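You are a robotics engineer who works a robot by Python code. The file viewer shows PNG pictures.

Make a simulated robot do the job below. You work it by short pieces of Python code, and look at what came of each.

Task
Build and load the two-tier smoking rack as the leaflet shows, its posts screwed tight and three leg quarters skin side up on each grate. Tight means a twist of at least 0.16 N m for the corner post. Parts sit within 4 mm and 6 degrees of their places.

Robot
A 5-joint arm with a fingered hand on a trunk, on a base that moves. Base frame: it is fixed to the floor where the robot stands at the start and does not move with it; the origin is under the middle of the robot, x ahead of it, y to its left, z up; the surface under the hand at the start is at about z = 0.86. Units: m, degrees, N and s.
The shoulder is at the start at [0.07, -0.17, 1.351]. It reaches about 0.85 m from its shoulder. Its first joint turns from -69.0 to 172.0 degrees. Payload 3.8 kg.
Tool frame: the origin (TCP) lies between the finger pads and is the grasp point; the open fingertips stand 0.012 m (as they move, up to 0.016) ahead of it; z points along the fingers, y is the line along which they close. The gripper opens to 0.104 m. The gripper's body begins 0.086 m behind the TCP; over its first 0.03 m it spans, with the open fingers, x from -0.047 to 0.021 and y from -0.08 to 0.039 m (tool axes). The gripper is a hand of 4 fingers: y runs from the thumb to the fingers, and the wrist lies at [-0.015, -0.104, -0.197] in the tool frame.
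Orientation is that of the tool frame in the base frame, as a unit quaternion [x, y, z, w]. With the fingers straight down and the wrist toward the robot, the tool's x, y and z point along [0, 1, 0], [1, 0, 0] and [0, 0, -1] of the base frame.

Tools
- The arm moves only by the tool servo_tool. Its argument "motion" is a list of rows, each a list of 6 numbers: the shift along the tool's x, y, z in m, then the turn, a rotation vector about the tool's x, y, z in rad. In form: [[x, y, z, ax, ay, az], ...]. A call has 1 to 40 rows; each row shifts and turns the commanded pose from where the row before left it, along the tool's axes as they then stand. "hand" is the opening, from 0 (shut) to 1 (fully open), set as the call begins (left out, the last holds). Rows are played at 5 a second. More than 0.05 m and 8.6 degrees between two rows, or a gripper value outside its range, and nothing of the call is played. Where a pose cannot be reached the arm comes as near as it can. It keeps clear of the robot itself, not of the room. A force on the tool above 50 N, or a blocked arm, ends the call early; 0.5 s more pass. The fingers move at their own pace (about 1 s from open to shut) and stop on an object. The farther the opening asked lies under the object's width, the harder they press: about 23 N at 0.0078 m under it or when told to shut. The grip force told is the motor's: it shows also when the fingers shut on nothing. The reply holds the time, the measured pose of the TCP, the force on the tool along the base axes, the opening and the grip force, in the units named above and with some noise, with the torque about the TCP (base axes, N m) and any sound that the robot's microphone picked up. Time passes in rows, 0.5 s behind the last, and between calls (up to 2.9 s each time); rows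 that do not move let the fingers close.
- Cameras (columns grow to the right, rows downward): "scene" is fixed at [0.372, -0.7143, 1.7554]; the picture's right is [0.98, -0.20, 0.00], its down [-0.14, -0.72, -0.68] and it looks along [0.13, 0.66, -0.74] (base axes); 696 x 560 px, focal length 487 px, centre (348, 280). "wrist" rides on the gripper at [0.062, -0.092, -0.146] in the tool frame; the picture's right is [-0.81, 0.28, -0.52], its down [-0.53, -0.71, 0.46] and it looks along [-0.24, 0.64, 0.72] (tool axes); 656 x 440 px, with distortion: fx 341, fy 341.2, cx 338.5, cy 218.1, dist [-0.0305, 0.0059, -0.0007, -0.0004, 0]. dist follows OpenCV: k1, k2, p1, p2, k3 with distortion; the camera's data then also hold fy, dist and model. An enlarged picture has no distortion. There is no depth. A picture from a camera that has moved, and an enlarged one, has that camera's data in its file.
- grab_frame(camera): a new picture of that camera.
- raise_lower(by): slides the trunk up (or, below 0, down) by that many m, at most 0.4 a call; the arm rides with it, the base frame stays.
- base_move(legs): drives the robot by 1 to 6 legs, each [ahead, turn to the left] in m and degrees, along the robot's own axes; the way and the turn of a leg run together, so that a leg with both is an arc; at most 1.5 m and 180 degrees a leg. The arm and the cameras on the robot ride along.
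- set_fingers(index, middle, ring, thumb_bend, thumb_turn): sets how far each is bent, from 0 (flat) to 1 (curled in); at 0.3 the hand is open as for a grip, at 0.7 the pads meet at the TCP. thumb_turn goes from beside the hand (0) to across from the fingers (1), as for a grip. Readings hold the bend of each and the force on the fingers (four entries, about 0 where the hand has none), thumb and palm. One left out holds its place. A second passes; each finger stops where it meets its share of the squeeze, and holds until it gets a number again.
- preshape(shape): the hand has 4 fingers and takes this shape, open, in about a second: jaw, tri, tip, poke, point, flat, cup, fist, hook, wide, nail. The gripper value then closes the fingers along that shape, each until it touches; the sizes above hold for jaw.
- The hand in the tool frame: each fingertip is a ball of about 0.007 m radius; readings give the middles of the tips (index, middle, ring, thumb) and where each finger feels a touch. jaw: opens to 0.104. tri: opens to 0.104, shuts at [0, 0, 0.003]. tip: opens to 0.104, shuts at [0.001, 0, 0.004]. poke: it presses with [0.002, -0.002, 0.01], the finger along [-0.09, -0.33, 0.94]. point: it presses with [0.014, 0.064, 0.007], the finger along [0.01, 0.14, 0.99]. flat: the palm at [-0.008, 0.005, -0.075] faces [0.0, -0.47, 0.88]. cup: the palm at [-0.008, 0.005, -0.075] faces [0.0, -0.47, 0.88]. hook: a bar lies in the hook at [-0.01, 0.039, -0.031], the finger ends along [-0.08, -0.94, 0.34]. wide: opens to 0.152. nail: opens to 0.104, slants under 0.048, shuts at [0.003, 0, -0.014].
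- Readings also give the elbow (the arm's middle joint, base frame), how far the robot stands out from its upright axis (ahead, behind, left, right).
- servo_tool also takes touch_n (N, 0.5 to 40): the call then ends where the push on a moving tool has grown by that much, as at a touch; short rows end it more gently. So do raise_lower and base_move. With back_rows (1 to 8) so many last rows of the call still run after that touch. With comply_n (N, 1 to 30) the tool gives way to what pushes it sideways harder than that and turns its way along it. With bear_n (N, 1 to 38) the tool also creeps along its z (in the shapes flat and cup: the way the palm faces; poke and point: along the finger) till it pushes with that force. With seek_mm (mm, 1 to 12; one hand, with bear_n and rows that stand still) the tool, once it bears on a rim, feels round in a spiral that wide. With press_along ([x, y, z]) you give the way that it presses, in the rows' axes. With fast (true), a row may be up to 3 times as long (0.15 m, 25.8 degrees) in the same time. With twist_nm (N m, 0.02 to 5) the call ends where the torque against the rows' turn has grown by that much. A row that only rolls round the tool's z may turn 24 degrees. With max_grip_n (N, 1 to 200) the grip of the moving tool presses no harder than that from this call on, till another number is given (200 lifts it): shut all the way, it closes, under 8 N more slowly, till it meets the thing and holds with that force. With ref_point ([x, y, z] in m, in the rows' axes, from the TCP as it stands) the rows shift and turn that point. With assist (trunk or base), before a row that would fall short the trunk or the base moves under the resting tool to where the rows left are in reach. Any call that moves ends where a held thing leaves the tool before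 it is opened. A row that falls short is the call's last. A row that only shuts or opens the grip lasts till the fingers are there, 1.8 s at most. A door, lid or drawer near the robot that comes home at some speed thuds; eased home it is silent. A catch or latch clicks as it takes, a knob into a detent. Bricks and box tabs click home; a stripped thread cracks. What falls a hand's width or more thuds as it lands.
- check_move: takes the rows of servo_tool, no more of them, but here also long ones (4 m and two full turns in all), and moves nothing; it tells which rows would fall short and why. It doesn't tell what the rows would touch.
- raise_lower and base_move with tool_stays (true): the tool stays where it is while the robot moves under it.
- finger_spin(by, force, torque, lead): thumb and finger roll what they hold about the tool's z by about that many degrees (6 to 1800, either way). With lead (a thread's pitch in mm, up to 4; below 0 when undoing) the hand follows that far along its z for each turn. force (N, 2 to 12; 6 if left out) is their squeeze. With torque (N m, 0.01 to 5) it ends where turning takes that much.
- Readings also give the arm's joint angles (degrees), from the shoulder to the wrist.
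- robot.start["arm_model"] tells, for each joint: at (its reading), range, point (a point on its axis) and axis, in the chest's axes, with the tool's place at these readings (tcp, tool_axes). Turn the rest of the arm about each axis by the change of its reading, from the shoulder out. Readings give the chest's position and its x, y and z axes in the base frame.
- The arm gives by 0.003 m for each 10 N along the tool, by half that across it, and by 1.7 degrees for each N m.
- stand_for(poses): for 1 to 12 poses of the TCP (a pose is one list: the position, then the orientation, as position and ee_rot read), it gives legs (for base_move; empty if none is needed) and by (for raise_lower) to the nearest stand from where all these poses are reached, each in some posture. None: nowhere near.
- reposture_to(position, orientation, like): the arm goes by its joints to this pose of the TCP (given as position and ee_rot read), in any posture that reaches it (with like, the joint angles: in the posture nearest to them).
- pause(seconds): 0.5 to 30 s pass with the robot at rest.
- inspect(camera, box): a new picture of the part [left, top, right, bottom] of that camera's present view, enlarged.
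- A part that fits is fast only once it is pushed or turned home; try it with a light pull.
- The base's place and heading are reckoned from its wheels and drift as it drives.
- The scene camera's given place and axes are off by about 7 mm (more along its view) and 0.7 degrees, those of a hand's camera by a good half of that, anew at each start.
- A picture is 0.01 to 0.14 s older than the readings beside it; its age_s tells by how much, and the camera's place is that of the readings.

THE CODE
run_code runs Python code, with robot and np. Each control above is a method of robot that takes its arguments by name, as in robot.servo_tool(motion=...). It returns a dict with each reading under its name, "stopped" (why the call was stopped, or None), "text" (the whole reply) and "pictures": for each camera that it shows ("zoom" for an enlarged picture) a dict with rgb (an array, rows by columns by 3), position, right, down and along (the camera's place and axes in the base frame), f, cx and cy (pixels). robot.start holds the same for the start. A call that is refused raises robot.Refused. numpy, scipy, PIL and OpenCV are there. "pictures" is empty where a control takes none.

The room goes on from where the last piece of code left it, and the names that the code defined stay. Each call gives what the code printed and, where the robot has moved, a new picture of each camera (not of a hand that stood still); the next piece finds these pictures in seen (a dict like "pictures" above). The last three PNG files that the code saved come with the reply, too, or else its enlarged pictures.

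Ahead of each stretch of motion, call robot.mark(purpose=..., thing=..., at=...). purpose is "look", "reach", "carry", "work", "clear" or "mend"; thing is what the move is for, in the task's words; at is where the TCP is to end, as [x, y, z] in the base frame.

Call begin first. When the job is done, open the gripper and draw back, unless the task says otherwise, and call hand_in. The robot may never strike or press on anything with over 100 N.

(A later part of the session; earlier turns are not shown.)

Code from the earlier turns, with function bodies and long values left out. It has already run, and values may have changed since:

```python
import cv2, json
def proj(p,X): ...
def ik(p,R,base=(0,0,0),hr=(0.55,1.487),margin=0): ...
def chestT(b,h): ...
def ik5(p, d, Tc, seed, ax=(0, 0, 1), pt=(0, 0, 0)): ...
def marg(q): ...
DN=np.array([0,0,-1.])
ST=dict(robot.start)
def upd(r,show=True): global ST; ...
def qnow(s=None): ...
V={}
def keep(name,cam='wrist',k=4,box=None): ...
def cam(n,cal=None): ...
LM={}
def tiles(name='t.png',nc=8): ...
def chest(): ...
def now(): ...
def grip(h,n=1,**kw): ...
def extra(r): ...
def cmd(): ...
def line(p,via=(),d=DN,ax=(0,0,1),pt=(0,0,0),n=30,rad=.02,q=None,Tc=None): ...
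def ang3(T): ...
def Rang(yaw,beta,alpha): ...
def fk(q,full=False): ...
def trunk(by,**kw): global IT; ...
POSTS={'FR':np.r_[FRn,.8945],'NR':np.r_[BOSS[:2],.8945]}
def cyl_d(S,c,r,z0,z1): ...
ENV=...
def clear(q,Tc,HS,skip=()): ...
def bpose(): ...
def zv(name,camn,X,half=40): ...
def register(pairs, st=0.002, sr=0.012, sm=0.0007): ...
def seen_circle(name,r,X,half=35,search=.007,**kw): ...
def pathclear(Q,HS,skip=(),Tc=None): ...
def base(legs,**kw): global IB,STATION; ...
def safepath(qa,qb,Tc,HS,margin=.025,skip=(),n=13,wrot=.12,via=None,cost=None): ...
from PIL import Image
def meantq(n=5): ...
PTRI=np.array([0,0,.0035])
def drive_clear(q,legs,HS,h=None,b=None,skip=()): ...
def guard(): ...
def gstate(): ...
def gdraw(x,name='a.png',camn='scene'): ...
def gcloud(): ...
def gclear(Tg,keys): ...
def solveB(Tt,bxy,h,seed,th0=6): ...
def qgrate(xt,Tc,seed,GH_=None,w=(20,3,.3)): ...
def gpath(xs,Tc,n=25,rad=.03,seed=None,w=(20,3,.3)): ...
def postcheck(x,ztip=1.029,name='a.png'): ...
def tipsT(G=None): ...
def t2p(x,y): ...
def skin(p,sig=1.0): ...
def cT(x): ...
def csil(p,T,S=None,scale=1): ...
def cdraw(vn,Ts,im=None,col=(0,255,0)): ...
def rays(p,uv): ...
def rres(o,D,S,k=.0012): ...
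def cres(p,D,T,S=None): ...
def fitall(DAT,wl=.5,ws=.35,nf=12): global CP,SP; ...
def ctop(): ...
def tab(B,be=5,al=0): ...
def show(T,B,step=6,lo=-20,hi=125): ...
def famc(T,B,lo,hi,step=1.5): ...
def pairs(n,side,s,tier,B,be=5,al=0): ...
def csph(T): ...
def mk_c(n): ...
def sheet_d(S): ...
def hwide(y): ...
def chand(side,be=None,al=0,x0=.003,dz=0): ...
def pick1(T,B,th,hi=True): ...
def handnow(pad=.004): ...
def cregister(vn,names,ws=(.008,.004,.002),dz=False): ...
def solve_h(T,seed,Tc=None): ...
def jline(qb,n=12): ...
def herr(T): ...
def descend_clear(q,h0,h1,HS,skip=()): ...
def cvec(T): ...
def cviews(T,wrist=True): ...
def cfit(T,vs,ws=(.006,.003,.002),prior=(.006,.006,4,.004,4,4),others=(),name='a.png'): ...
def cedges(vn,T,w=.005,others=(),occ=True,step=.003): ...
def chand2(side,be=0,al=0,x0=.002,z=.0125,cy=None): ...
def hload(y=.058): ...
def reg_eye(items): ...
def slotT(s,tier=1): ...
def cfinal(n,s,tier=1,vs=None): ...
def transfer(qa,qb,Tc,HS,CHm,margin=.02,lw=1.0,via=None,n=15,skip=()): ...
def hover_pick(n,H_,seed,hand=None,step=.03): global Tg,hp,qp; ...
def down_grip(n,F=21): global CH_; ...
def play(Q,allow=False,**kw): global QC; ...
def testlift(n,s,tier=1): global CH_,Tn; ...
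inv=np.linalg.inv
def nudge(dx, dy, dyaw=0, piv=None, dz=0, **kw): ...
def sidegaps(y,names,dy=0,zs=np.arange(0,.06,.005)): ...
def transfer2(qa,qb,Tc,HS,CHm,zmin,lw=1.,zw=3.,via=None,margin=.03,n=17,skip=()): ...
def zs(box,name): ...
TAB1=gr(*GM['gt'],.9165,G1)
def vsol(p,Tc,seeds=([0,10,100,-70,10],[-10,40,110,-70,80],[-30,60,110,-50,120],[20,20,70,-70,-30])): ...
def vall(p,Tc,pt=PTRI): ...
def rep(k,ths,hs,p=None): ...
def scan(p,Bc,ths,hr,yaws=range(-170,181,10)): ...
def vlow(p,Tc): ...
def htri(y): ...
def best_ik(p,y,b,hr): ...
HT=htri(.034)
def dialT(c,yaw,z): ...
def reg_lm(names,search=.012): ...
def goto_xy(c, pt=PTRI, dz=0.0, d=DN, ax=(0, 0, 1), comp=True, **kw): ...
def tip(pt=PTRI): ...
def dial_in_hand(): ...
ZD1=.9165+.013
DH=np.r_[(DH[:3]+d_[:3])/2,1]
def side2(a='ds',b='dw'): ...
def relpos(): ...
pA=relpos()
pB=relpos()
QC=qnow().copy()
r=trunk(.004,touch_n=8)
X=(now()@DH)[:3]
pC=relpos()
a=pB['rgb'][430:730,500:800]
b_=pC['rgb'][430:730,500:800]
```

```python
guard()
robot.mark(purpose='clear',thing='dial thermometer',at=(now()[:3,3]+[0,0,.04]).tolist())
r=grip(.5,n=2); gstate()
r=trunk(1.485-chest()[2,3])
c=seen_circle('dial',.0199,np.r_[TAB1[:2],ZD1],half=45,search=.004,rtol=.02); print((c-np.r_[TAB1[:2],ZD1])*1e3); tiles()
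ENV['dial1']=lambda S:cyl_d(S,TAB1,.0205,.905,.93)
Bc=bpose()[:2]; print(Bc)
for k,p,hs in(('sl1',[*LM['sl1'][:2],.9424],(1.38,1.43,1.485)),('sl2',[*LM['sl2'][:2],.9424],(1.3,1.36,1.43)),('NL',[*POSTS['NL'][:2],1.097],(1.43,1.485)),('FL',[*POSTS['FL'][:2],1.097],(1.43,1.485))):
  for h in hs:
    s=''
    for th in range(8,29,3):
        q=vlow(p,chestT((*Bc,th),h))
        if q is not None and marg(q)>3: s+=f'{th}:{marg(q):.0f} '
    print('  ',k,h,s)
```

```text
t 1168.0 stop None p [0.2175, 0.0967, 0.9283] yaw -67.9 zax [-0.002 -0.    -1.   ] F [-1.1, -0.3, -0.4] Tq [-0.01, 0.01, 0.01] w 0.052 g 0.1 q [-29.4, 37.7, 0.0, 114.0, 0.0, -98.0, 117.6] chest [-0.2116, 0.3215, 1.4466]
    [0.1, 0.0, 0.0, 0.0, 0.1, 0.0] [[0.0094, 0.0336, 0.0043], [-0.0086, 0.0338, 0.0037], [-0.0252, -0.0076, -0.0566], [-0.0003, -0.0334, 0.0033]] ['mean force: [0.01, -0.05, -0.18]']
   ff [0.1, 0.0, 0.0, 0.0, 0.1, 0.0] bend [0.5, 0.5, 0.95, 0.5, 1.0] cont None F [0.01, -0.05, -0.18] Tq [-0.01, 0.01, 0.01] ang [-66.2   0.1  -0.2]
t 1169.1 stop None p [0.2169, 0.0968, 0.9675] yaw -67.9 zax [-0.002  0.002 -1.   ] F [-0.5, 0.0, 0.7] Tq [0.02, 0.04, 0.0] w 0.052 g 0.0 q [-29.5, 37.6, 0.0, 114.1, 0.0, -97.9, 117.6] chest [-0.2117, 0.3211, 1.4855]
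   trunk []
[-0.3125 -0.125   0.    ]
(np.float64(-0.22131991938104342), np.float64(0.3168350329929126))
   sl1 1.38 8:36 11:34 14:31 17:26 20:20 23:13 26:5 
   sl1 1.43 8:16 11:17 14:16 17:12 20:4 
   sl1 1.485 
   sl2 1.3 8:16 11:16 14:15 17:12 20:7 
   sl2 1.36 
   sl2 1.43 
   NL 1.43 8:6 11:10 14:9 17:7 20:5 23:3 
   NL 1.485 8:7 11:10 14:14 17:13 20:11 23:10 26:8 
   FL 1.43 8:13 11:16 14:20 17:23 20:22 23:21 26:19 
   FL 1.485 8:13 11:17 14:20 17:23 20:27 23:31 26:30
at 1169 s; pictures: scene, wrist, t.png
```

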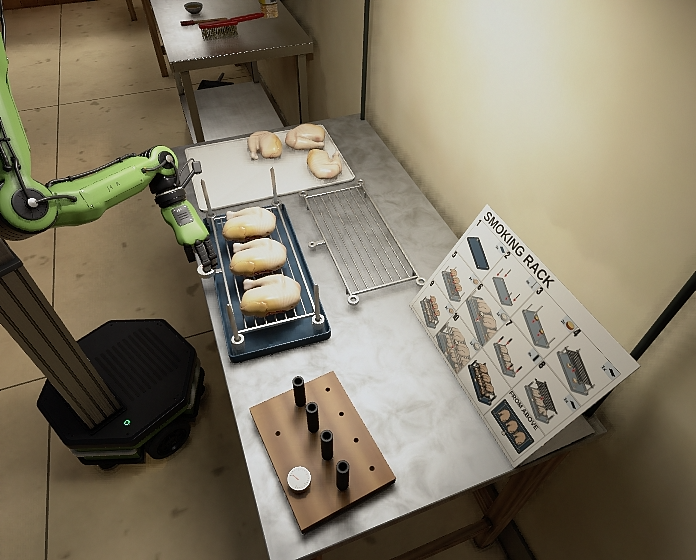

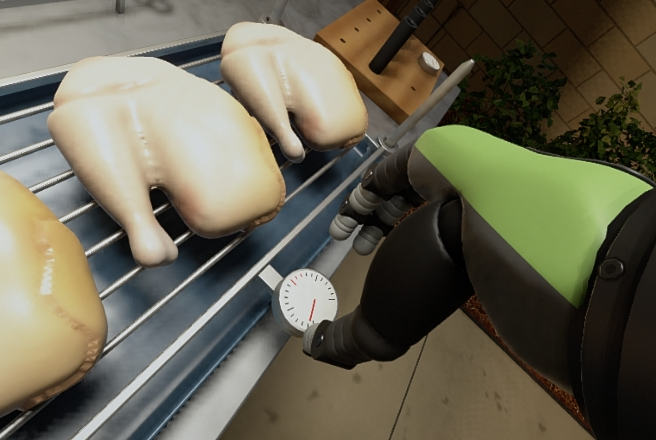

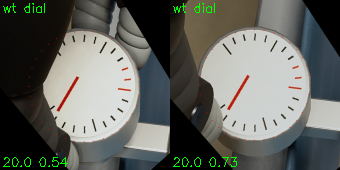

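```python
guard()
ZSG=.9424
HSo=htri(.027)
def sleeveS(): return np.array([[0,0,PTRI[2]+z,.011] for z in np.arange(-.012,.0551,.011)])
HSL=np.vstack([htri(.0175),sleeveS()])
legs=[[0,float((14.3-bpose()[2])/1.019)]]
dc=drive_clear(qnow(),legs,HT); print(dc); assert dc[0][0]>.015
robot.mark(purpose='reach',thing='spacer sleeve',at=[float(LM['sl1'][0]),float(LM['sl1'][1]),ZSG+.0036])
r=base(legs)
def sleeve_hover(n,hp,seed,hand=.385,zh=.055):
    # arm to the picking posture for trunk height hp, then trunk down to zh over the grip height
    M=chest().copy(); M[2,3]=hp; qp,e=ik5(np.r_[LM[n][:2],ZSG],DN,M,np.array(seed,float),(0,0,1),PTRI); assert e<1e-5 and marg(qp)>8,(qp,e)
    Q=jline(qp,20); pc=pathclear(Q,HSo)
    if pc[0]<.03: Q=safepath(QC,qp,chest(),HSo,margin=.035); pc=pathclear(Q,HSo)
    dc=descend_clear(qp,chest()[2,3],hp,HSo,(n,)); print(qp.round(),ang3(M@fk(qp))[0].round(),pc,dc); assert pc[0]>.012 and dc[0]>.008
    play(Q,step=.035,ang=6,hold=0,free=False,hand=hand)
    trunk(-(tip()[2]-ZSG-zh))
sleeve_hover('sl1',1.37,[35,45,40,-85,80])
prs=reg_lm(['sl1','sl2','sl3'],.006)
```

```text
((0.0276, 'dial1'), array([-0.221,  0.317, 14.3  ]))
t 1171.1 stop None p [0.1084, -0.0411, 0.9666] yaw -88.9 zax [-0.002 -0.    -1.   ] F [0.0, 0.1, -0.2] Tq [0.0, -0.01, -0.02] w 0.052 g 0.1 q [-29.4, 37.7, 0.0, 114.1, 0.0, -98.0, 117.6] chest [-0.2128, 0.321, 1.4853]
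   base [-0.2226  0.3165 14.9471] []
   path clearance (0.0321, 'pNR') margin 17
[ 37.  46.  33. -69.  73.] -86.0 (0.0321, 'pNR') (-0.0043, 'sl2')
Traceback (most recent call last):
  File "code354", line 19, in <module>
    sleeve_hover('sl1',1.37,[35,45,40,-85,80])
    ~~~~~~~~~~~~^^^^^^^^^^^^^^^^^^^^^^^^^^^^^^
  File "code354", line 16, in sleeve_hover
    dc=descend_clear(qp,chest()[2,3],hp,HSo,(n,)); print(qp.round(),ang3(M@fk(qp))[0].round(),pc,dc); assert pc[0]>.012 and dc[0]>.008
                                                                                                             ^^^^^^^^^^^^^^^^^^^^^^^^^
AssertionError
at 1171 s; pictures: scene, wrist
```

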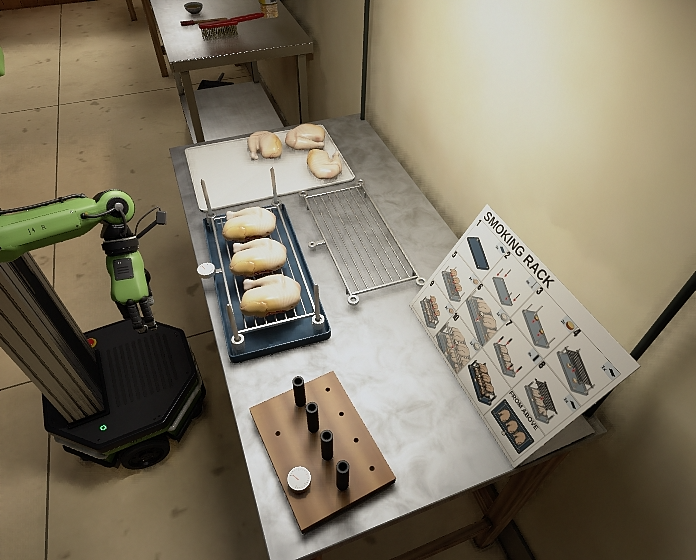

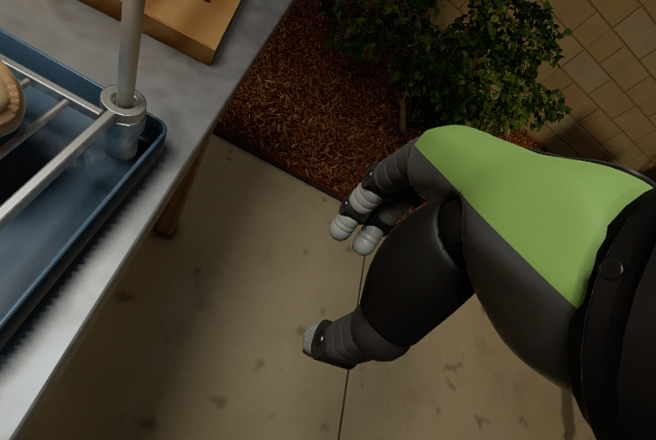

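```python
def htri(y):
    S=hwide(max(y,.03)).copy(); sl=np.radians(np.interp(y,[.015,.024,.03,.043,.058],[64,55,46,27,5]))
    for i0,x in((7,.009),(13,-.009)):
        p=np.array([y,.004]); L=[(x,*p,.007)]
        for l,da,r in((.018,0,.008),(.027,-.36,.0085)):
            u=np.array([np.sin(sl+da),-np.cos(sl+da)])
            for s in(.5,1): L.append((x,*(p+u*l*s),r))
            p=p+u*l
        L.append((x,*((p+[.03,-.07])/2),.0095)); S[i0:i0+6]=L
    S[:7,1]+=max(y,.03)-y
    S[19:25]=[(-.026,-.006,-.054,.009),(-.027,.008,-.04,.009),(-.028,.02,-.034,.010),(-.03,.04,-.045,.011),(-.03,.035,-.06,.011),(-.03,.03,-.07,.011)]
    return S
HSo=htri(.0245); HSL=np.vstack([htri(.0175),sleeveS()])
b=bpose()
for n,skip in(('sl1',('sl1',)),('sl2',('sl1','sl2'))):
  for yaw in range(-70,-141,-8):
    for h,q,m in ik(np.r_[LM[n][:2],ZSG+.0036],Rang(yaw,0,0),b,hr=(1.05,1.487),margin=3):
        print(n,yaw,round(h,3),q.round(),round(m),clear(q,chestT(b,h),HSo,skip),clear(q,chestT(b,h+.005),HSo,skip))
```

```text
sl1 -78 1.411 [ 38.  45.  24. -55.  67.] 22 (-0.0057, 'sl2') (-0.0021, 'sl2')
sl1 -86 1.101 [  54.   57.   59. -104.   56.] 11 (-0.0069, 'sl2') (-0.0025, 'sl2')
sl1 -86 1.371 [ 37.  46.  33. -68.  73.] 31 (-0.0069, 'sl2') (-0.0025, 'sl2')
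sl1 -94 1.182 [ 46.  54.  54. -99.  69.] 16 (-0.0043, 'sl2') (-0.0014, 'sl2')
sl1 -94 1.299 [ 40.  49.  43. -84.  76.] 31 (-0.0043, 'sl2') (-0.0014, 'sl2')
sl2 -70 1.083 [ 67.  59.  41. -86.  34.] 29 (-0.005, 'sl3') (-0.0018, 'sl3')
sl2 -78 1.152 [ 59.  57.  38. -82.  46.] 33 (-0.0056, 'sl3') (-0.002, 'sl3')
sl2 -78 1.273 [ 53.  53.  23. -64.  53.] 21 (-0.0056, 'sl3') (-0.002, 'sl3')
at 1171 s; pictures: none, as the robot has not moved
```

```python
guard()
ZSG=.9524; PS=np.array([.0003,.0012,.0036])
def sleeveS(): return np.array([[0,PS[1],PS[2]+z,.011] for z in np.arange(0,.0601,.01)])
HSo=htri(.0205); HSL=np.vstack([htri(.016),sleeveS()])
def tip(pt=None): T=now(); return T[:3,:3]@(PS if pt is None else pt)+T[:3,3]
def sleeve_hover(n,hp,seed,hand=.27,zh=.05,mc=.002):
    M=chest().copy(); M[2,3]=hp; qp,e=ik5(np.r_[LM[n][:2],ZSG],DN,M,np.array(seed,float),(0,0,1),PS); assert e<1e-5 and marg(qp)>8,(qp,e)
    Q=jline(qp,20); pc=pathclear(Q,HSo)
    if pc[0]<.03: Q=safepath(QC,qp,chest(),HSo,margin=.035); pc=pathclear(Q,HSo)
    dc=descend_clear(qp,chest()[2,3],hp,HSo,(n,)); print(qp.round(),ang3(M@fk(qp))[0].round(),pc,dc); assert pc[0]>.012 and dc[0]>mc
    play(Q,step=.035,ang=6,hold=0,free=False,hand=hand)
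    trunk(-(tip()[2]-ZSG-zh))
sleeve_hover('sl1',1.38,[35,45,40,-85,80])
print(ST['fingertips'])
prs=reg_lm(['sl1','sl2'],.006)
```

```text
path clearance (0.0336, 'pNR') margin 17
[ 37.  46.  34. -69.  73.] -86.0 (0.0336, 'pNR') (0.0018, 'sl2')
Traceback (most recent call last):
  File "code356", line 14, in <module>
    sleeve_hover('sl1',1.38,[35,45,40,-85,80])
    ~~~~~~~~~~~~^^^^^^^^^^^^^^^^^^^^^^^^^^^^^^
  File "code356", line 11, in sleeve_hover
    dc=descend_clear(qp,chest()[2,3],hp,HSo,(n,)); print(qp.round(),ang3(M@fk(qp))[0].round(),pc,dc); assert pc[0]>.012 and dc[0]>mc
                                                                                                             ^^^^^^^^^^^^^^^^^^^^^^^
AssertionError
at 1171 s; pictures: none, as the robot has not moved
```

```python
guard()
sleeve_hover('sl1',1.38,[35,45,40,-85,80],mc=.001)
print(ST['fingertips'])
prs=reg_lm(['sl1','sl2'],.006)
```

```text
path clearance (0.0336, 'pNR') margin 17
[ 37.  46.  34. -69.  73.] -86.0 (0.0336, 'pNR') (0.0018, 'sl2')
t 1173.9 stop None p [0.38, -0.2573, 1.057] yaw -87.9 zax [-0.006  0.006 -1.   ] F [0.4, 0.6, -0.5] Tq [-0.01, -0.02, 0.0] w 0.0287 g 0.1 q [37.7, 46.2, 0.0, 32.4, 0.0, -68.5, 72.7] chest [-0.2124, 0.3212, 1.4853]
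   rows 12 now [ 0.3825 -0.2488  1.0574] err [ 2.2 -0.7 -4.  -7.2  5.9 -3.3] []
t 1175.1 stop None p [0.3797, -0.2584, 1.0073] yaw -87.8 zax [-0.002  0.004 -1.   ] F [-0.4, -0.4, 0.6] Tq [0.03, -0.02, 0.01] w 0.0287 g 0.1 q [37.6, 46.2, 0.0, 32.6, 0.0, -68.5, 72.8] chest [-0.2125, 0.3209, 1.4329]
   trunk []
[[0.0098, 0.0204, 0.0043], [-0.0087, 0.0204, 0.004], [-0.0252, -0.0076, -0.0566], [-0.0003, -0.0223, 0.0031]]
   sl1 [1.5 1.6 0. ]
   sl2 [1.8 2.2 0. ]
at 1175 s; pictures: scene, wrist, t.png
```

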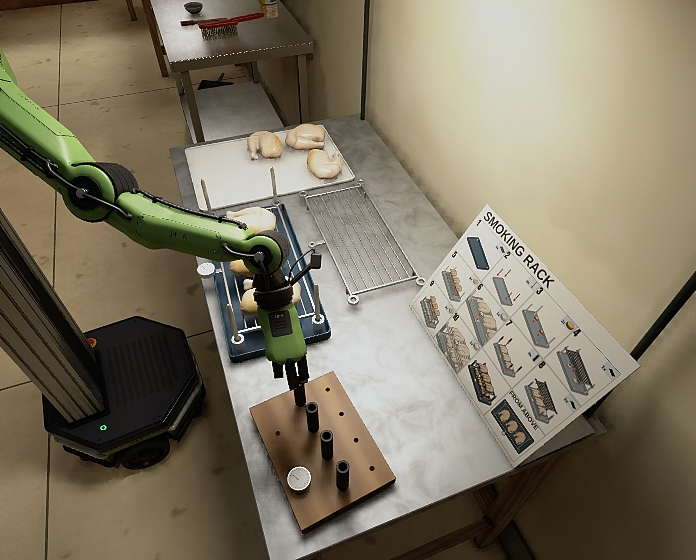

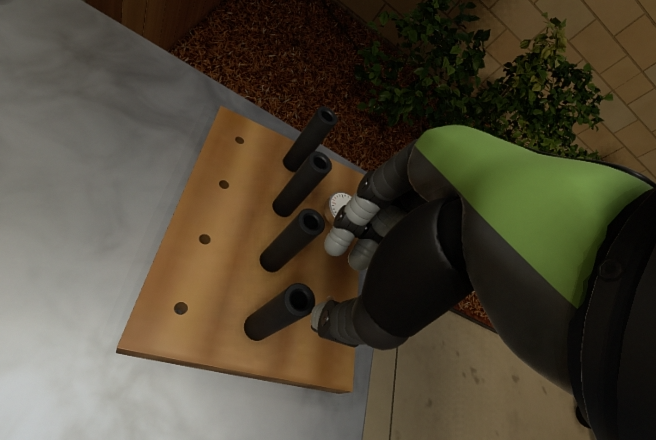

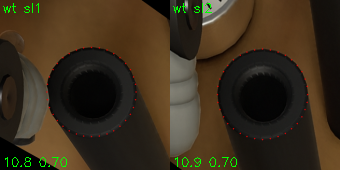

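```python
guard()
register(prs,st=.002,sr=.008)
print((tip()-LM['sl1'])*1e3)
def sl_err(n,others=()):
    prs=reg_lm([n,*others],.004); e=tip()-prs[0][1]; T=now(); print('   hand-sleeve mm',(e*1e3).round(1),'in hand axes',(T[:3,:3].T@e*1e3).round(1)[:2],np.round(ang3(T),1)); return prs,e
r=goto_xy(LM['sl1'],PS,dz=-.018)
prs,e=sl_err('sl1',['sl2'])
```

```text
registered [ 0.01 -0.19 -0.16] res [array([-0. , -0.2]), array([0. , 0.3])] base [-0.2223  0.3163 14.7864]
[-3.2312 -2.7588 39.2994]
t 1176.0 stop None p [0.3835, -0.2547, 0.9875] yaw -83.7 zax [-0.006  0.008 -1.   ] F [0.2, -0.7, -0.2] Tq [0.01, 0.0, -0.04] w 0.0287 g 0.1 q [37.7, 45.2, 0.0, 29.1, 0.0, -62.7, 69.8] chest [-0.212, 0.3206, 1.4329]
   rows 4 now [ 0.3842 -0.2479  0.9862] err [ 2.4 -0.5 -4.8 -7.1  5.1  0.8] []
   sl1 [-0.2 -0.4  0. ]
   sl2 [0.1 0.1 0. ]
   hand-sleeve mm [-0.2  0.5 20.1] in hand axes [-0.3 -0.6] [-82.4  -0.4  -0.3]
at 1176 s; pictures: scene, wrist, t.png
```

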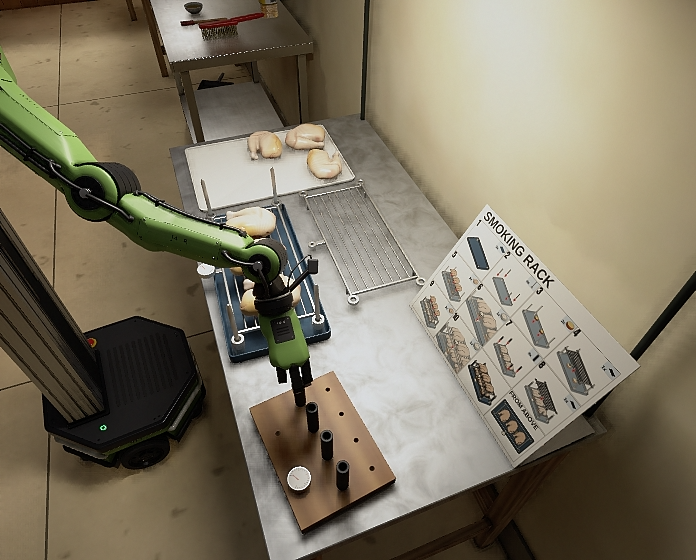

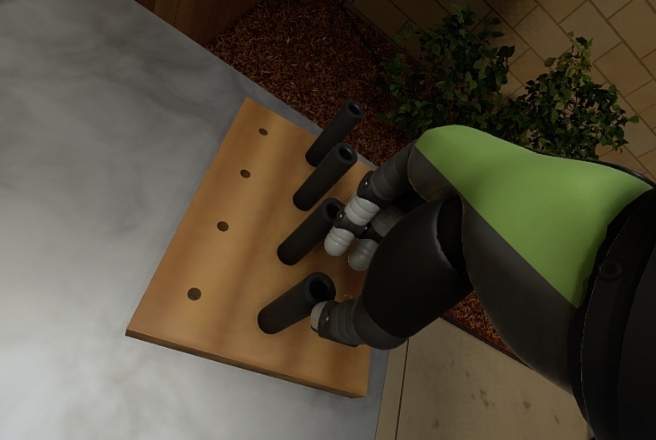

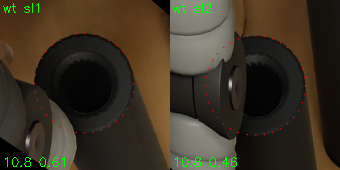

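```python
guard()
def sleeve_take(n,post):
    r=trunk(-(tip()[2]-ZSG),touch_n=2); assert not r['stopped']
    print((tip()-LM[n])*1e3)
    r=grip(.03,n=2,max_grip_n=7.5); gstate()
    global SLH
    SLH=inv(now())@np.r_[LM[n],1]; print('   top in hand',SLH[:3]*1e3)
    robot.mark(purpose='carry',thing='spacer sleeve',at=[float(POSTS[post][0]),float(POSTS[post][1]),.990])
    r=trunk(.028,touch_n=6); gstate(); assert not r['stopped']
    ENV.pop(n)
sleeve_take('sl1','NL')
X=(now()@SLH)[:3]
zv('ds','scene',X+[0,0,-.04],35); zv('dw','wrist',X+[0,0,-.04],80); side2()
```

```text
t 1178.6 stop None p [0.3836, -0.2551, 0.9568] yaw -83.6 zax [-0.002  0.008 -1.   ] F [-0.1, -0.4, 0.6] Tq [-0.03, 0.01, -0.02] w 0.0287 g 0.0 q [37.8, 45.1, 0.0, 28.6, 0.0, -62.1, 69.9] chest [-0.2109, 0.3215, 1.4059]
   trunk []
[ 0.2361  0.4486 -8.8386]
t 1179.9 stop None p [0.3837, -0.2553, 0.9568] yaw -83.6 zax [-0.002  0.008 -1.   ] F [-0.3, -0.8, 0.9] Tq [-0.04, -0.02, -0.01] w 0.0144 g 7.5 q [37.7, 45.1, 0.0, 28.6, 0.0, -62.1, 70.0] chest [-0.2108, 0.3214, 1.4059]
    [3.3, 3.5, 0.0, 0.1, 5.8, 0.1] [[0.0091, 0.0155, 0.0039], [-0.0092, 0.0146, 0.003], [-0.025, -0.0074, -0.0575], [0.0002, -0.0148, 0.0029]] ['mean force: [-0.02, 0.12, 0.04]', 'touch: [[0.0063, 0.0109, 0.0042], [-0.0051, 0.0109, 0.0043], -, [-0.0005, -0.0085, 0.0032]]']
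   ff [3.3, 3.5, 0.0, 0.1, 5.8, 0.1] bend [0.64, 0.64, 0.97, 0.64, 1.0] cont [[-2.8, -4.6, 0.3], [4.1, -3.7, 1.3], None, [-0.7, 6.3, 0.3]] F [-0.02, 0.12, 0.04] Tq [-0.04, -0.02, -0.01] ang [-82.4  -0.5  -0.1]
   top in hand [ 0.4913  1.4712 -5.9111]
t 1182.2 stop None p [0.3834, -0.2546, 0.9837] yaw -83.8 zax [-0.006  0.006 -1.   ] F [-0.6, 0.1, -0.2] Tq [0.03, 0.0, 0.01] w 0.015 g 7.2 q [37.7, 45.3, 0.0, 29.7, 0.0, -63.4, 69.8] chest [-0.2128, 0.3205, 1.4288]
   trunk ['touch: [[0.006, 0.0112, 0.0045], [-0.0046, 0.0101, 0.0031], -, [-0.0007, -0.0093, 0.0029]]']
   ff [3.9, 4.0, 0.1, 0.0, 6.6, 0.0] bend [0.64, 0.65, 1.0, 0.65, 1.0] cont [[-3.1, -4.3, 0.6], [4.4, -2.6, -1.6], None, [-0.9, 5.5, 0.0]] F [-0.02, 0.12, 0.04] Tq [0.03, 0.0, 0.01] ang [-82.5  -0.4  -0.4]
at 1182 s; pictures: scene, wrist, a.png
```

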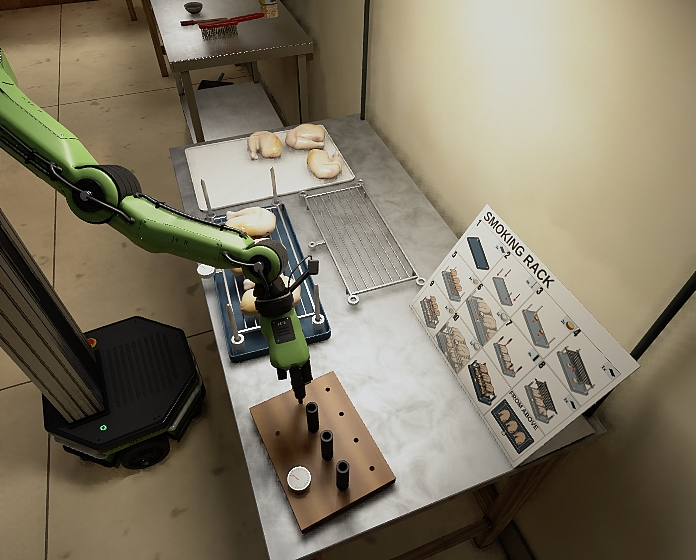

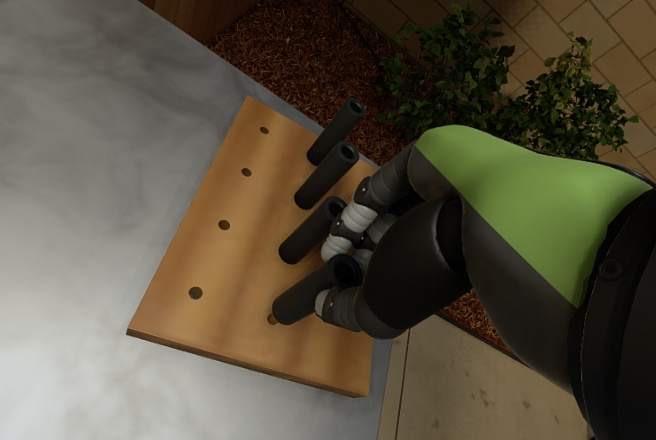

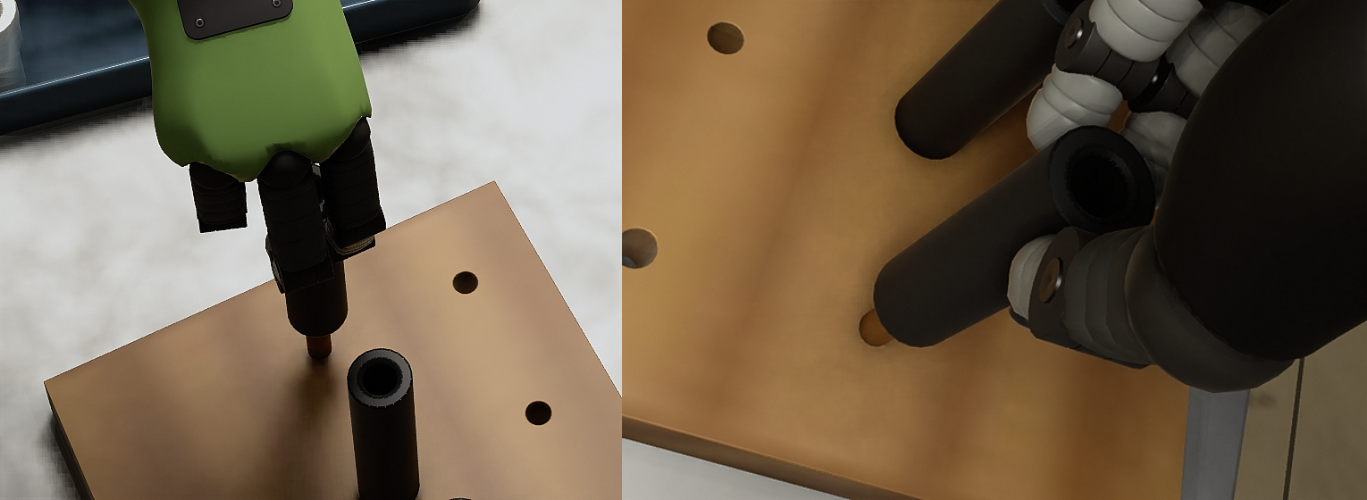

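```python
guard()
r=trunk(1.485-chest()[2,3],touch_n=5); gstate()
X=(now()@SLH)[:3]
zv('ds','scene',X+[0,0,-.07],35); zv('dw','wrist',X+[0,0,-.06],80); side2(); print(X)
```

```text
t 1186.1 stop None p [0.3827, -0.2558, 1.0392] yaw -83.8 zax [-0.006  0.006 -1.   ] F [-0.2, -1.1, 0.3] Tq [0.03, -0.02, 0.01] w 0.015 g 7.4 q [37.8, 45.3, 0.0, 29.3, 0.0, -63.0, 69.7] chest [-0.2111, 0.32, 1.484]
   trunk ['touch: [[0.0054, 0.0115, 0.0034], [-0.0053, 0.0101, 0.0047], -, [0.0004, -0.0088, 0.0031]]']
   ff [3.9, 3.9, 0.1, 0.1, 6.6, 0.0] bend [0.64, 0.65, 1.0, 0.65, 1.0] cont [[-3.7, -4.0, -0.5], [3.7, -2.6, 0.0], None, [0.2, 6.0, 0.2]] F [-0.02, 0.12, 0.04] Tq [0.03, -0.02, 0.01] ang [-82.4  -0.4  -0.3]
[ 0.3859 -0.2498  1.0452]
at 1186 s; pictures: scene, wrist, a.png
```

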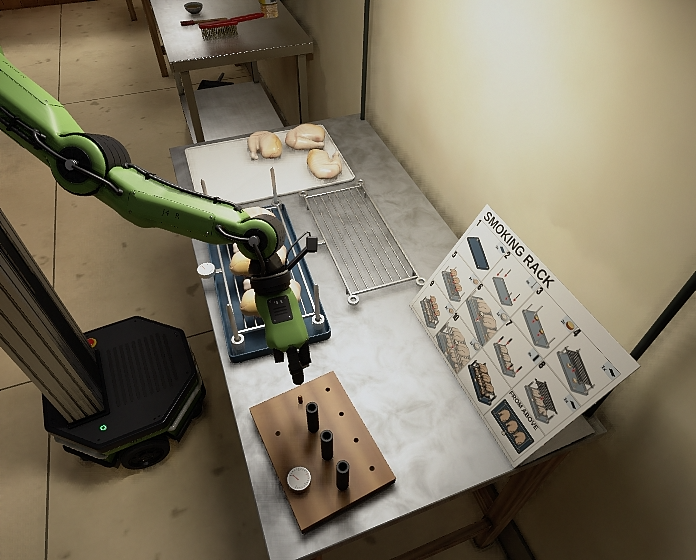

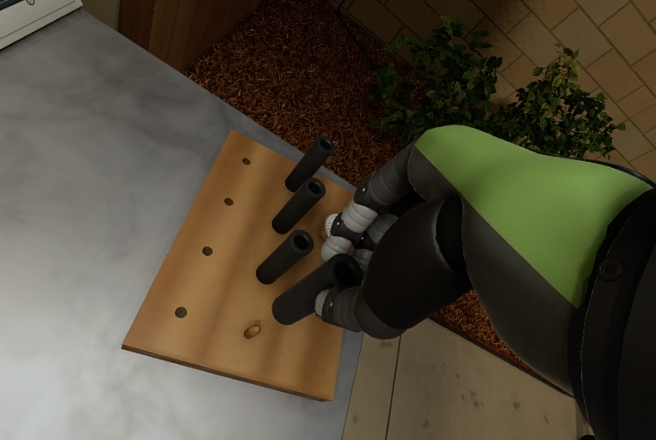

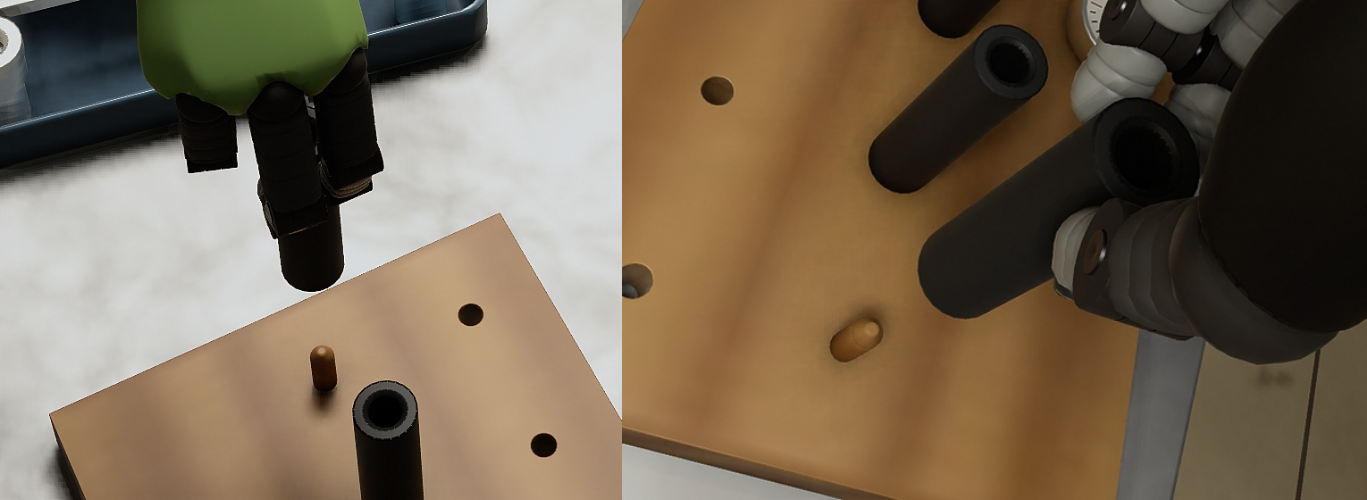

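```python
guard()
def sleeve_in_hand(top0=None):
    global SLT,SLB
    T=now(); t0=SLH[:3]
    X=(T@np.r_[t0,1])[:3]; c=seen_circle('top',.01075,X,half=40,search=.003,rtol=.02); SLT=(inv(T)@np.r_[c,1])[:3]
    X=(T@np.r_[t0+[0,0,.0795],1])[:3]; c=seen_circle('bot',.01075,X,half=40,search=.005,rtol=.02); SLB=(inv(T)@np.r_[c,1])[:3]
    ax=(SLB-SLT)/np.linalg.norm(SLB-SLT); print('   top',(SLT*1e3).round(1),'bottom',(SLB*1e3).round(1),'tilt',np.degrees(ax[:2]).round(1)); tiles(); return ax
axs=sleeve_in_hand()
for k in('sl1','sl2','sl3','sl4'): ENV['peg'+k[2]]=(lambda c:lambda S:cyl_d(S,c,.005,.88,.913))(LM[k].copy())
```

```text
top [ 1.   1.6 -5.9] bottom [ 0.7  3.  73.6] tilt [-0.2  1. ]
at 1186 s; pictures: t.png
```

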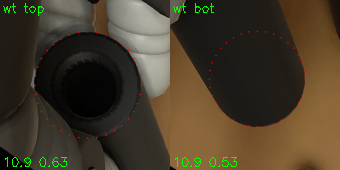

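```python
guard()
def post_path(post,seed,gap=.010,Tc=None,q0_=None,lift=.025):
    Tc=chest() if Tc is None else Tc; qa=QC if q0_ is None else q0_
    ax=(SLB-SLT)/np.linalg.norm(SLB-SLT); P=np.r_[POSTS[post][:2],1.029+gap]
    qe,e=ik5(P,DN,Tc,np.array(seed,float),ax,SLB); assert e<1e-5; print('   end',qe.round(),round(marg(qe)),np.round(ang3(Tc@fk(qe))))
    Q=safepath(qa,qe,Tc,HSL,margin=.035,n=17,cost=lambda T,s:.25*T[:2,2])
    for q in Q[::7]: T=Tc@fk(q); print('   ',q.round(0),(T@np.r_[SLB,1])[:3].round(3),np.round(ang3(T)),clear(q,Tc,HSL))
    return Q
Q=post_path('NL',[0,-10,125,-95,-15],gap=.012)
```

```text
end [  0.  -8. 131. -97. -13.] 13 [26. -1.  0.]
   path clearance (0.0089, 'pNL') margin 13
    [ 37.  45.  31. -64.  70.] [ 0.388 -0.25   0.968] [-82.  -0.  -0.] (0.0401, 'sl2')
    [ 40.  40.  37. -61.  56.] [ 0.464 -0.168  0.987] [-63.  -0.   1.] (0.069, 'pFR')
    [ 38.  34.  51. -66.  48.] [ 0.497 -0.077  1.003] [-49.   1.   1.] (0.0309, 'pFR')
    [ 29.  29.  72. -76.  44.] [0.473 0.018 1.007] [-37.   0.  -0.] (0.078, 'c5')
    [ 19.  24.  94. -84.  38.] [0.415 0.105 1.011] [-26.  -0.  -0.] (0.0595, 'c1')
    [ 11.  16. 111. -88.  27.] [0.353 0.18  1.02 ] [-10.   0.  -0.] (0.061, 'c4')
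    [  5.   6. 123. -91.   9.] [0.29  0.252 1.028] [ 7. -0. -1.] (0.0691, 'c4')
    [  0.  -8. 131. -97. -13.] [0.223 0.32  1.041] [26. -1.  0.] (0.01, 'pNL')
at 1186 s; pictures: none, as the robot has not moved
```

```python
guard()
def post_path(post,seed,gap=.012,Tc=None,q0_=None,rise=.45):
    Tc=chest() if Tc is None else Tc; qa=QC if q0_ is None else q0_
    ax=(SLB-SLT)/np.linalg.norm(SLB-SLT); P=np.r_[POSTS[post][:2],1.029+gap]; b1=np.r_[SLB,1]; z0=(Tc@fk(qa)@b1)[2]
    qe,e=ik5(P,DN,Tc,np.array(seed,float),ax,SLB); assert e<1e-5; print('   end',qe.round(),round(marg(qe)),np.round(ang3(Tc@fk(qe))))
    Q=safepath(qa,qe,Tc,HSL,margin=.03,n=17,cost=lambda T,s:np.r_[.25*T[:2,2],2*max(0,min(1.055,z0+rise*s,P[2]+.12*(1-s))-(T@b1)[2])])
    for q in Q[::7]: T=Tc@fk(q); print('   ',q.round(0),(T@b1)[:3].round(3),np.round(ang3(T)),clear(q,Tc,HSL))
    return Q
Q=post_path('NL',[0,-10,125,-95,-15])
assert pathclear(Q,HSL)[0]>.008 and min(marg(q) for q in Q)>5
r=play(Q,step=.035,ang=6,hold=1,free=False); gstate()
Xb=(now()@np.r_[SLB,1])[:3]; print((Xb-np.r_[POSTS['NL'][:2],1.029])*1e3)
zv('ds','scene',Xb,25); zv('dw','wrist',Xb+[0,0,-.02],60); side2()
```

```text
end [  0.  -8. 131. -97. -13.] 13 [26. -1.  0.]
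   path clearance (0.01, 'pNL') margin 13
    [ 37.  45.  31. -64.  70.] [ 0.388 -0.25   0.968] [-82.  -0.  -0.] (0.0401, 'sl2')
    [ 31.  43.  59. -86.  72.] [ 0.412 -0.166  1.031] [-79.   1.  -1.] (0.0799, 'pFR')
    [ 24.  40.  83. -99.  70.] [ 0.399 -0.075  1.058] [-70.   1.  -1.] (0.0481, 'pFR')
    [  17.   35.  100. -102.   62.] [0.374 0.012 1.056] [-54.   0.  -1.] (0.0948, 'c5')
    [  11.   28.  114. -101.   49.] [0.345 0.098 1.055] [-33.   0.   0.] (0.0872, 'c1')
    [   8.   18.  125. -100.   31.] [0.307 0.177 1.061] [-13.   0.   0.] (0.0958, 'c4')
    [  4.   6. 130. -99.  10.] [0.265 0.248 1.055] [ 6. -1. -0.] (0.0747, 'pNL')
    [  0.  -8. 131. -97. -13.] [0.223 0.32  1.041] [26. -1.  0.] (0.01, 'pNL')
t 1191.2 stop None p [0.2296, 0.3119, 1.1161] yaw 24.5 zax [-0.018 -0.005 -1.   ] F [0.3, 0.6, 0.0] Tq [0.0, -0.01, 0.0] w 0.0137 g 7.5 q [0.2, -7.9, 0.0, 131.9, 0.0, -96.9, -13.4] chest [-0.2111, 0.3202, 1.484]
   rows 24 now [0.2199 0.3174 1.1154] err [-0.   2.6  0.7 -0.8  1.5  2. ] ['touch: [[0.0061, 0.0114, 0.0039], [-0.005, 0.0096, 0.0037], -, [-0.001, -0.009, 0.0033]]']
   ff [4.0, 3.5, 0.0, 0.1, 5.8, 0.1] bend [0.64, 0.65, 1.0, 0.65, 1.0] cont [[-3.0, -4.1, 0.0], [4.0, -3.1, -1.0], None, [-1.2, 5.8, 0.4]] F [-0.02, 0.12, 0.04] Tq [0.0, -0.01, 0.0] ang [25.7 -1.   0.1]
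[-2.3578 -1.2296 12.7584]
at 1191 s; pictures: scene, wrist, a.png
```

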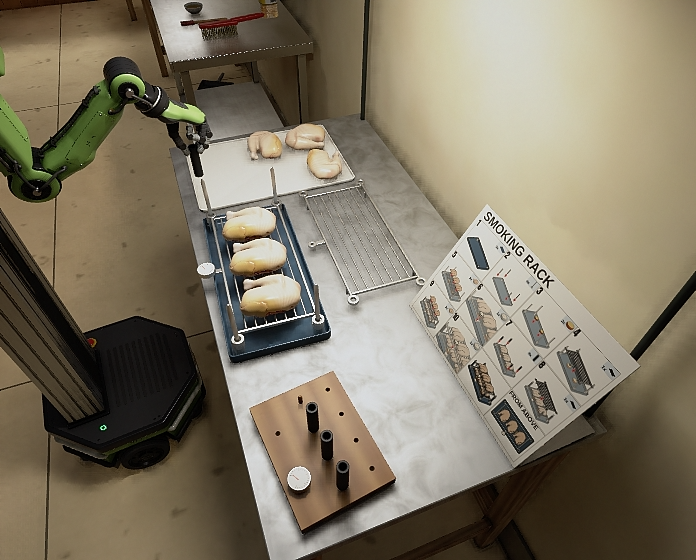

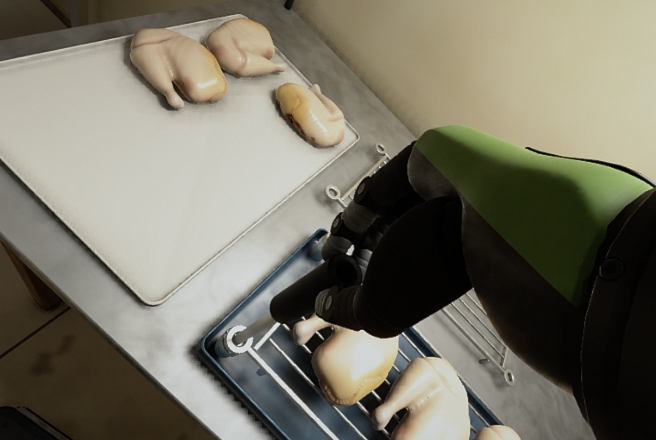

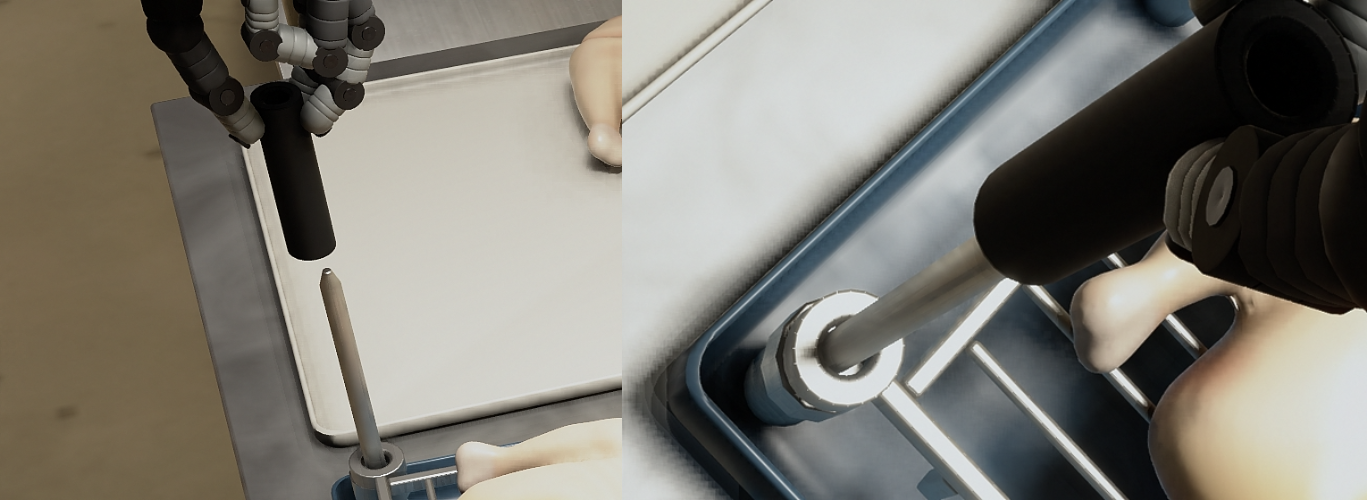

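```python
from scipy.ndimage import map_coordinates,gaussian_filter1d
def lat(view,X0,X1,r,srch=.006):
    p=cam(view); X0=np.array(X0,float); X1=np.array(X1,float); n=np.cross(X1-X0,(X0+X1)/2-p['position']); n/=np.linalg.norm(n)
    d=np.arange(-r-srch-.001,r+srch+.001,.0001); P=X0[None,None]+np.linspace(0,1,25)[:,None,None]*(X1-X0)+d[None,:,None]*n
    uv=proj(p,P.reshape(-1,3)); im=np.sqrt(np.clip(p['rgb'].astype(float),0,255))
    I=np.stack([map_coordinates(im[...,c],[uv[:,1],uv[:,0]],order=1,mode='nearest').reshape(25,-1) for c in range(3)],-1)
    g=np.median(np.linalg.norm(gaussian_filter1d(I,2.5,axis=1,order=1),axis=2),0); ds=np.arange(-srch,srch,.0001)
    sc=np.max([np.sqrt(np.interp(ds-rr,d,g)*np.interp(ds+rr,d,g)) for rr in r+np.arange(-.0004,.00041,.0001)],0); k=sc.argmax()
    return n,ds[k]
def align(post):
    T=now(); Xb=(T@np.r_[SLB,1])[:3]; Xt=(T@np.r_[SLT,1])[:3]; P=POSTS[post][:2]; ax=(Xt-Xb)/np.linalg.norm(Xt-Xb)
    zv('ds','scene',Xb+[0,0,-.015],25); zv('dw','wrist',Xb+[0,0,-.02],60); A=[];y=[]
    for v in('ds','dw'):
        n1,a=lat(v,Xb+ax*.002,Xb+ax*.018,.01075); n2,b=lat(v,np.r_[P,1.016 if v=='ds' else .995],np.r_[P,.99 if v=='ds' else .96],.0045)
        if n1@n2<0: n2,b=-n2,-b
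        A.append(n1[:2]); y.append(n1[:2]@(Xb[:2]-P)+a-b); print('   ',v,n1[:2].round(2),round(a*1e3,1),round(b*1e3,1))
    e=np.linalg.lstsq(np.vstack([A,.15*np.eye(2)]),np.r_[y,.15*(Xb[:2]-P)],rcond=None)[0]; print('    sleeve - post',(e*1e3).round(1),'by pose',((Xb[:2]-P)*1e3).round(1),'gap',round((Xb[2]-1.029)*1e3,1)); side2(); return e
e=align('NL')
```

```text
ds [-0.99 -0.15] 1.0 -0.0
    dw [0.12 0.99] 0.8 -2.0
    sleeve - post [-3.8  1.7] by pose [-2.4 -1.2] gap 12.8
at 1191 s; pictures: a.png
```

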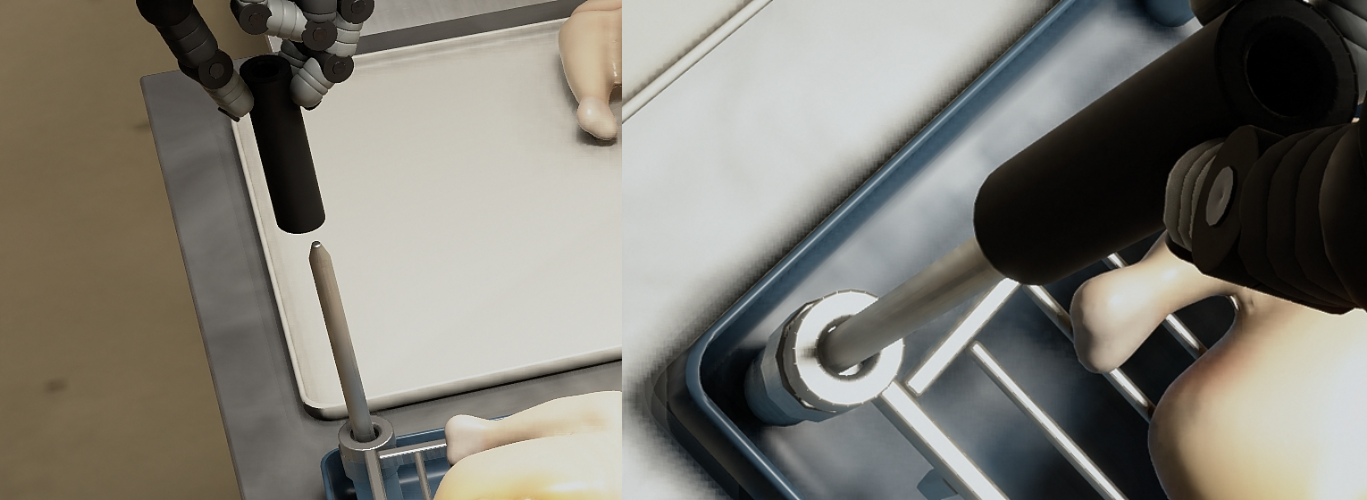

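```python
guard()
def fix(e,dz=-.005,gain=1.):
    ax=(SLB-SLT)/np.linalg.norm(SLB-SLT); pc=(cmd()@np.r_[SLB,1])[:3]
    return play(line(pc+np.r_[-gain*e,dz],pt=SLB,ax=ax,n=6),step=.01,ang=4,hold=1,free=False)
r=fix(e)
e=align('NL')
```

```text
t 1192.0 stop None p [0.2332, 0.3117, 1.1097] yaw 23.5 zax [-0.018 -0.002 -1.   ] F [0.0, 0.0, -1.2] Tq [0.01, 0.07, -0.01] w 0.0137 g 7.1 q [0.0, -7.4, 0.0, 130.7, 0.0, -95.5, -12.1] chest [-0.2111, 0.3203, 1.484]
   rows 3 now [0.2233 0.3164 1.1093] err [-0.8  2.6 -0.3 -2.5 -3.3 -2.2] ['touch: [[0.0057, 0.0111, 0.0038], [-0.0057, 0.0099, 0.0041], -, [-0.001, -0.0085, 0.0034]]']
    ds [-0.99 -0.14] 0.4 -0.0
    dw [0.14 0.99] 1.0 -1.7
    sleeve - post [0.1 0.7] by pose [ 0.8 -2. ] gap 6.7
at 1192 s; pictures: scene, wrist, a.png
```

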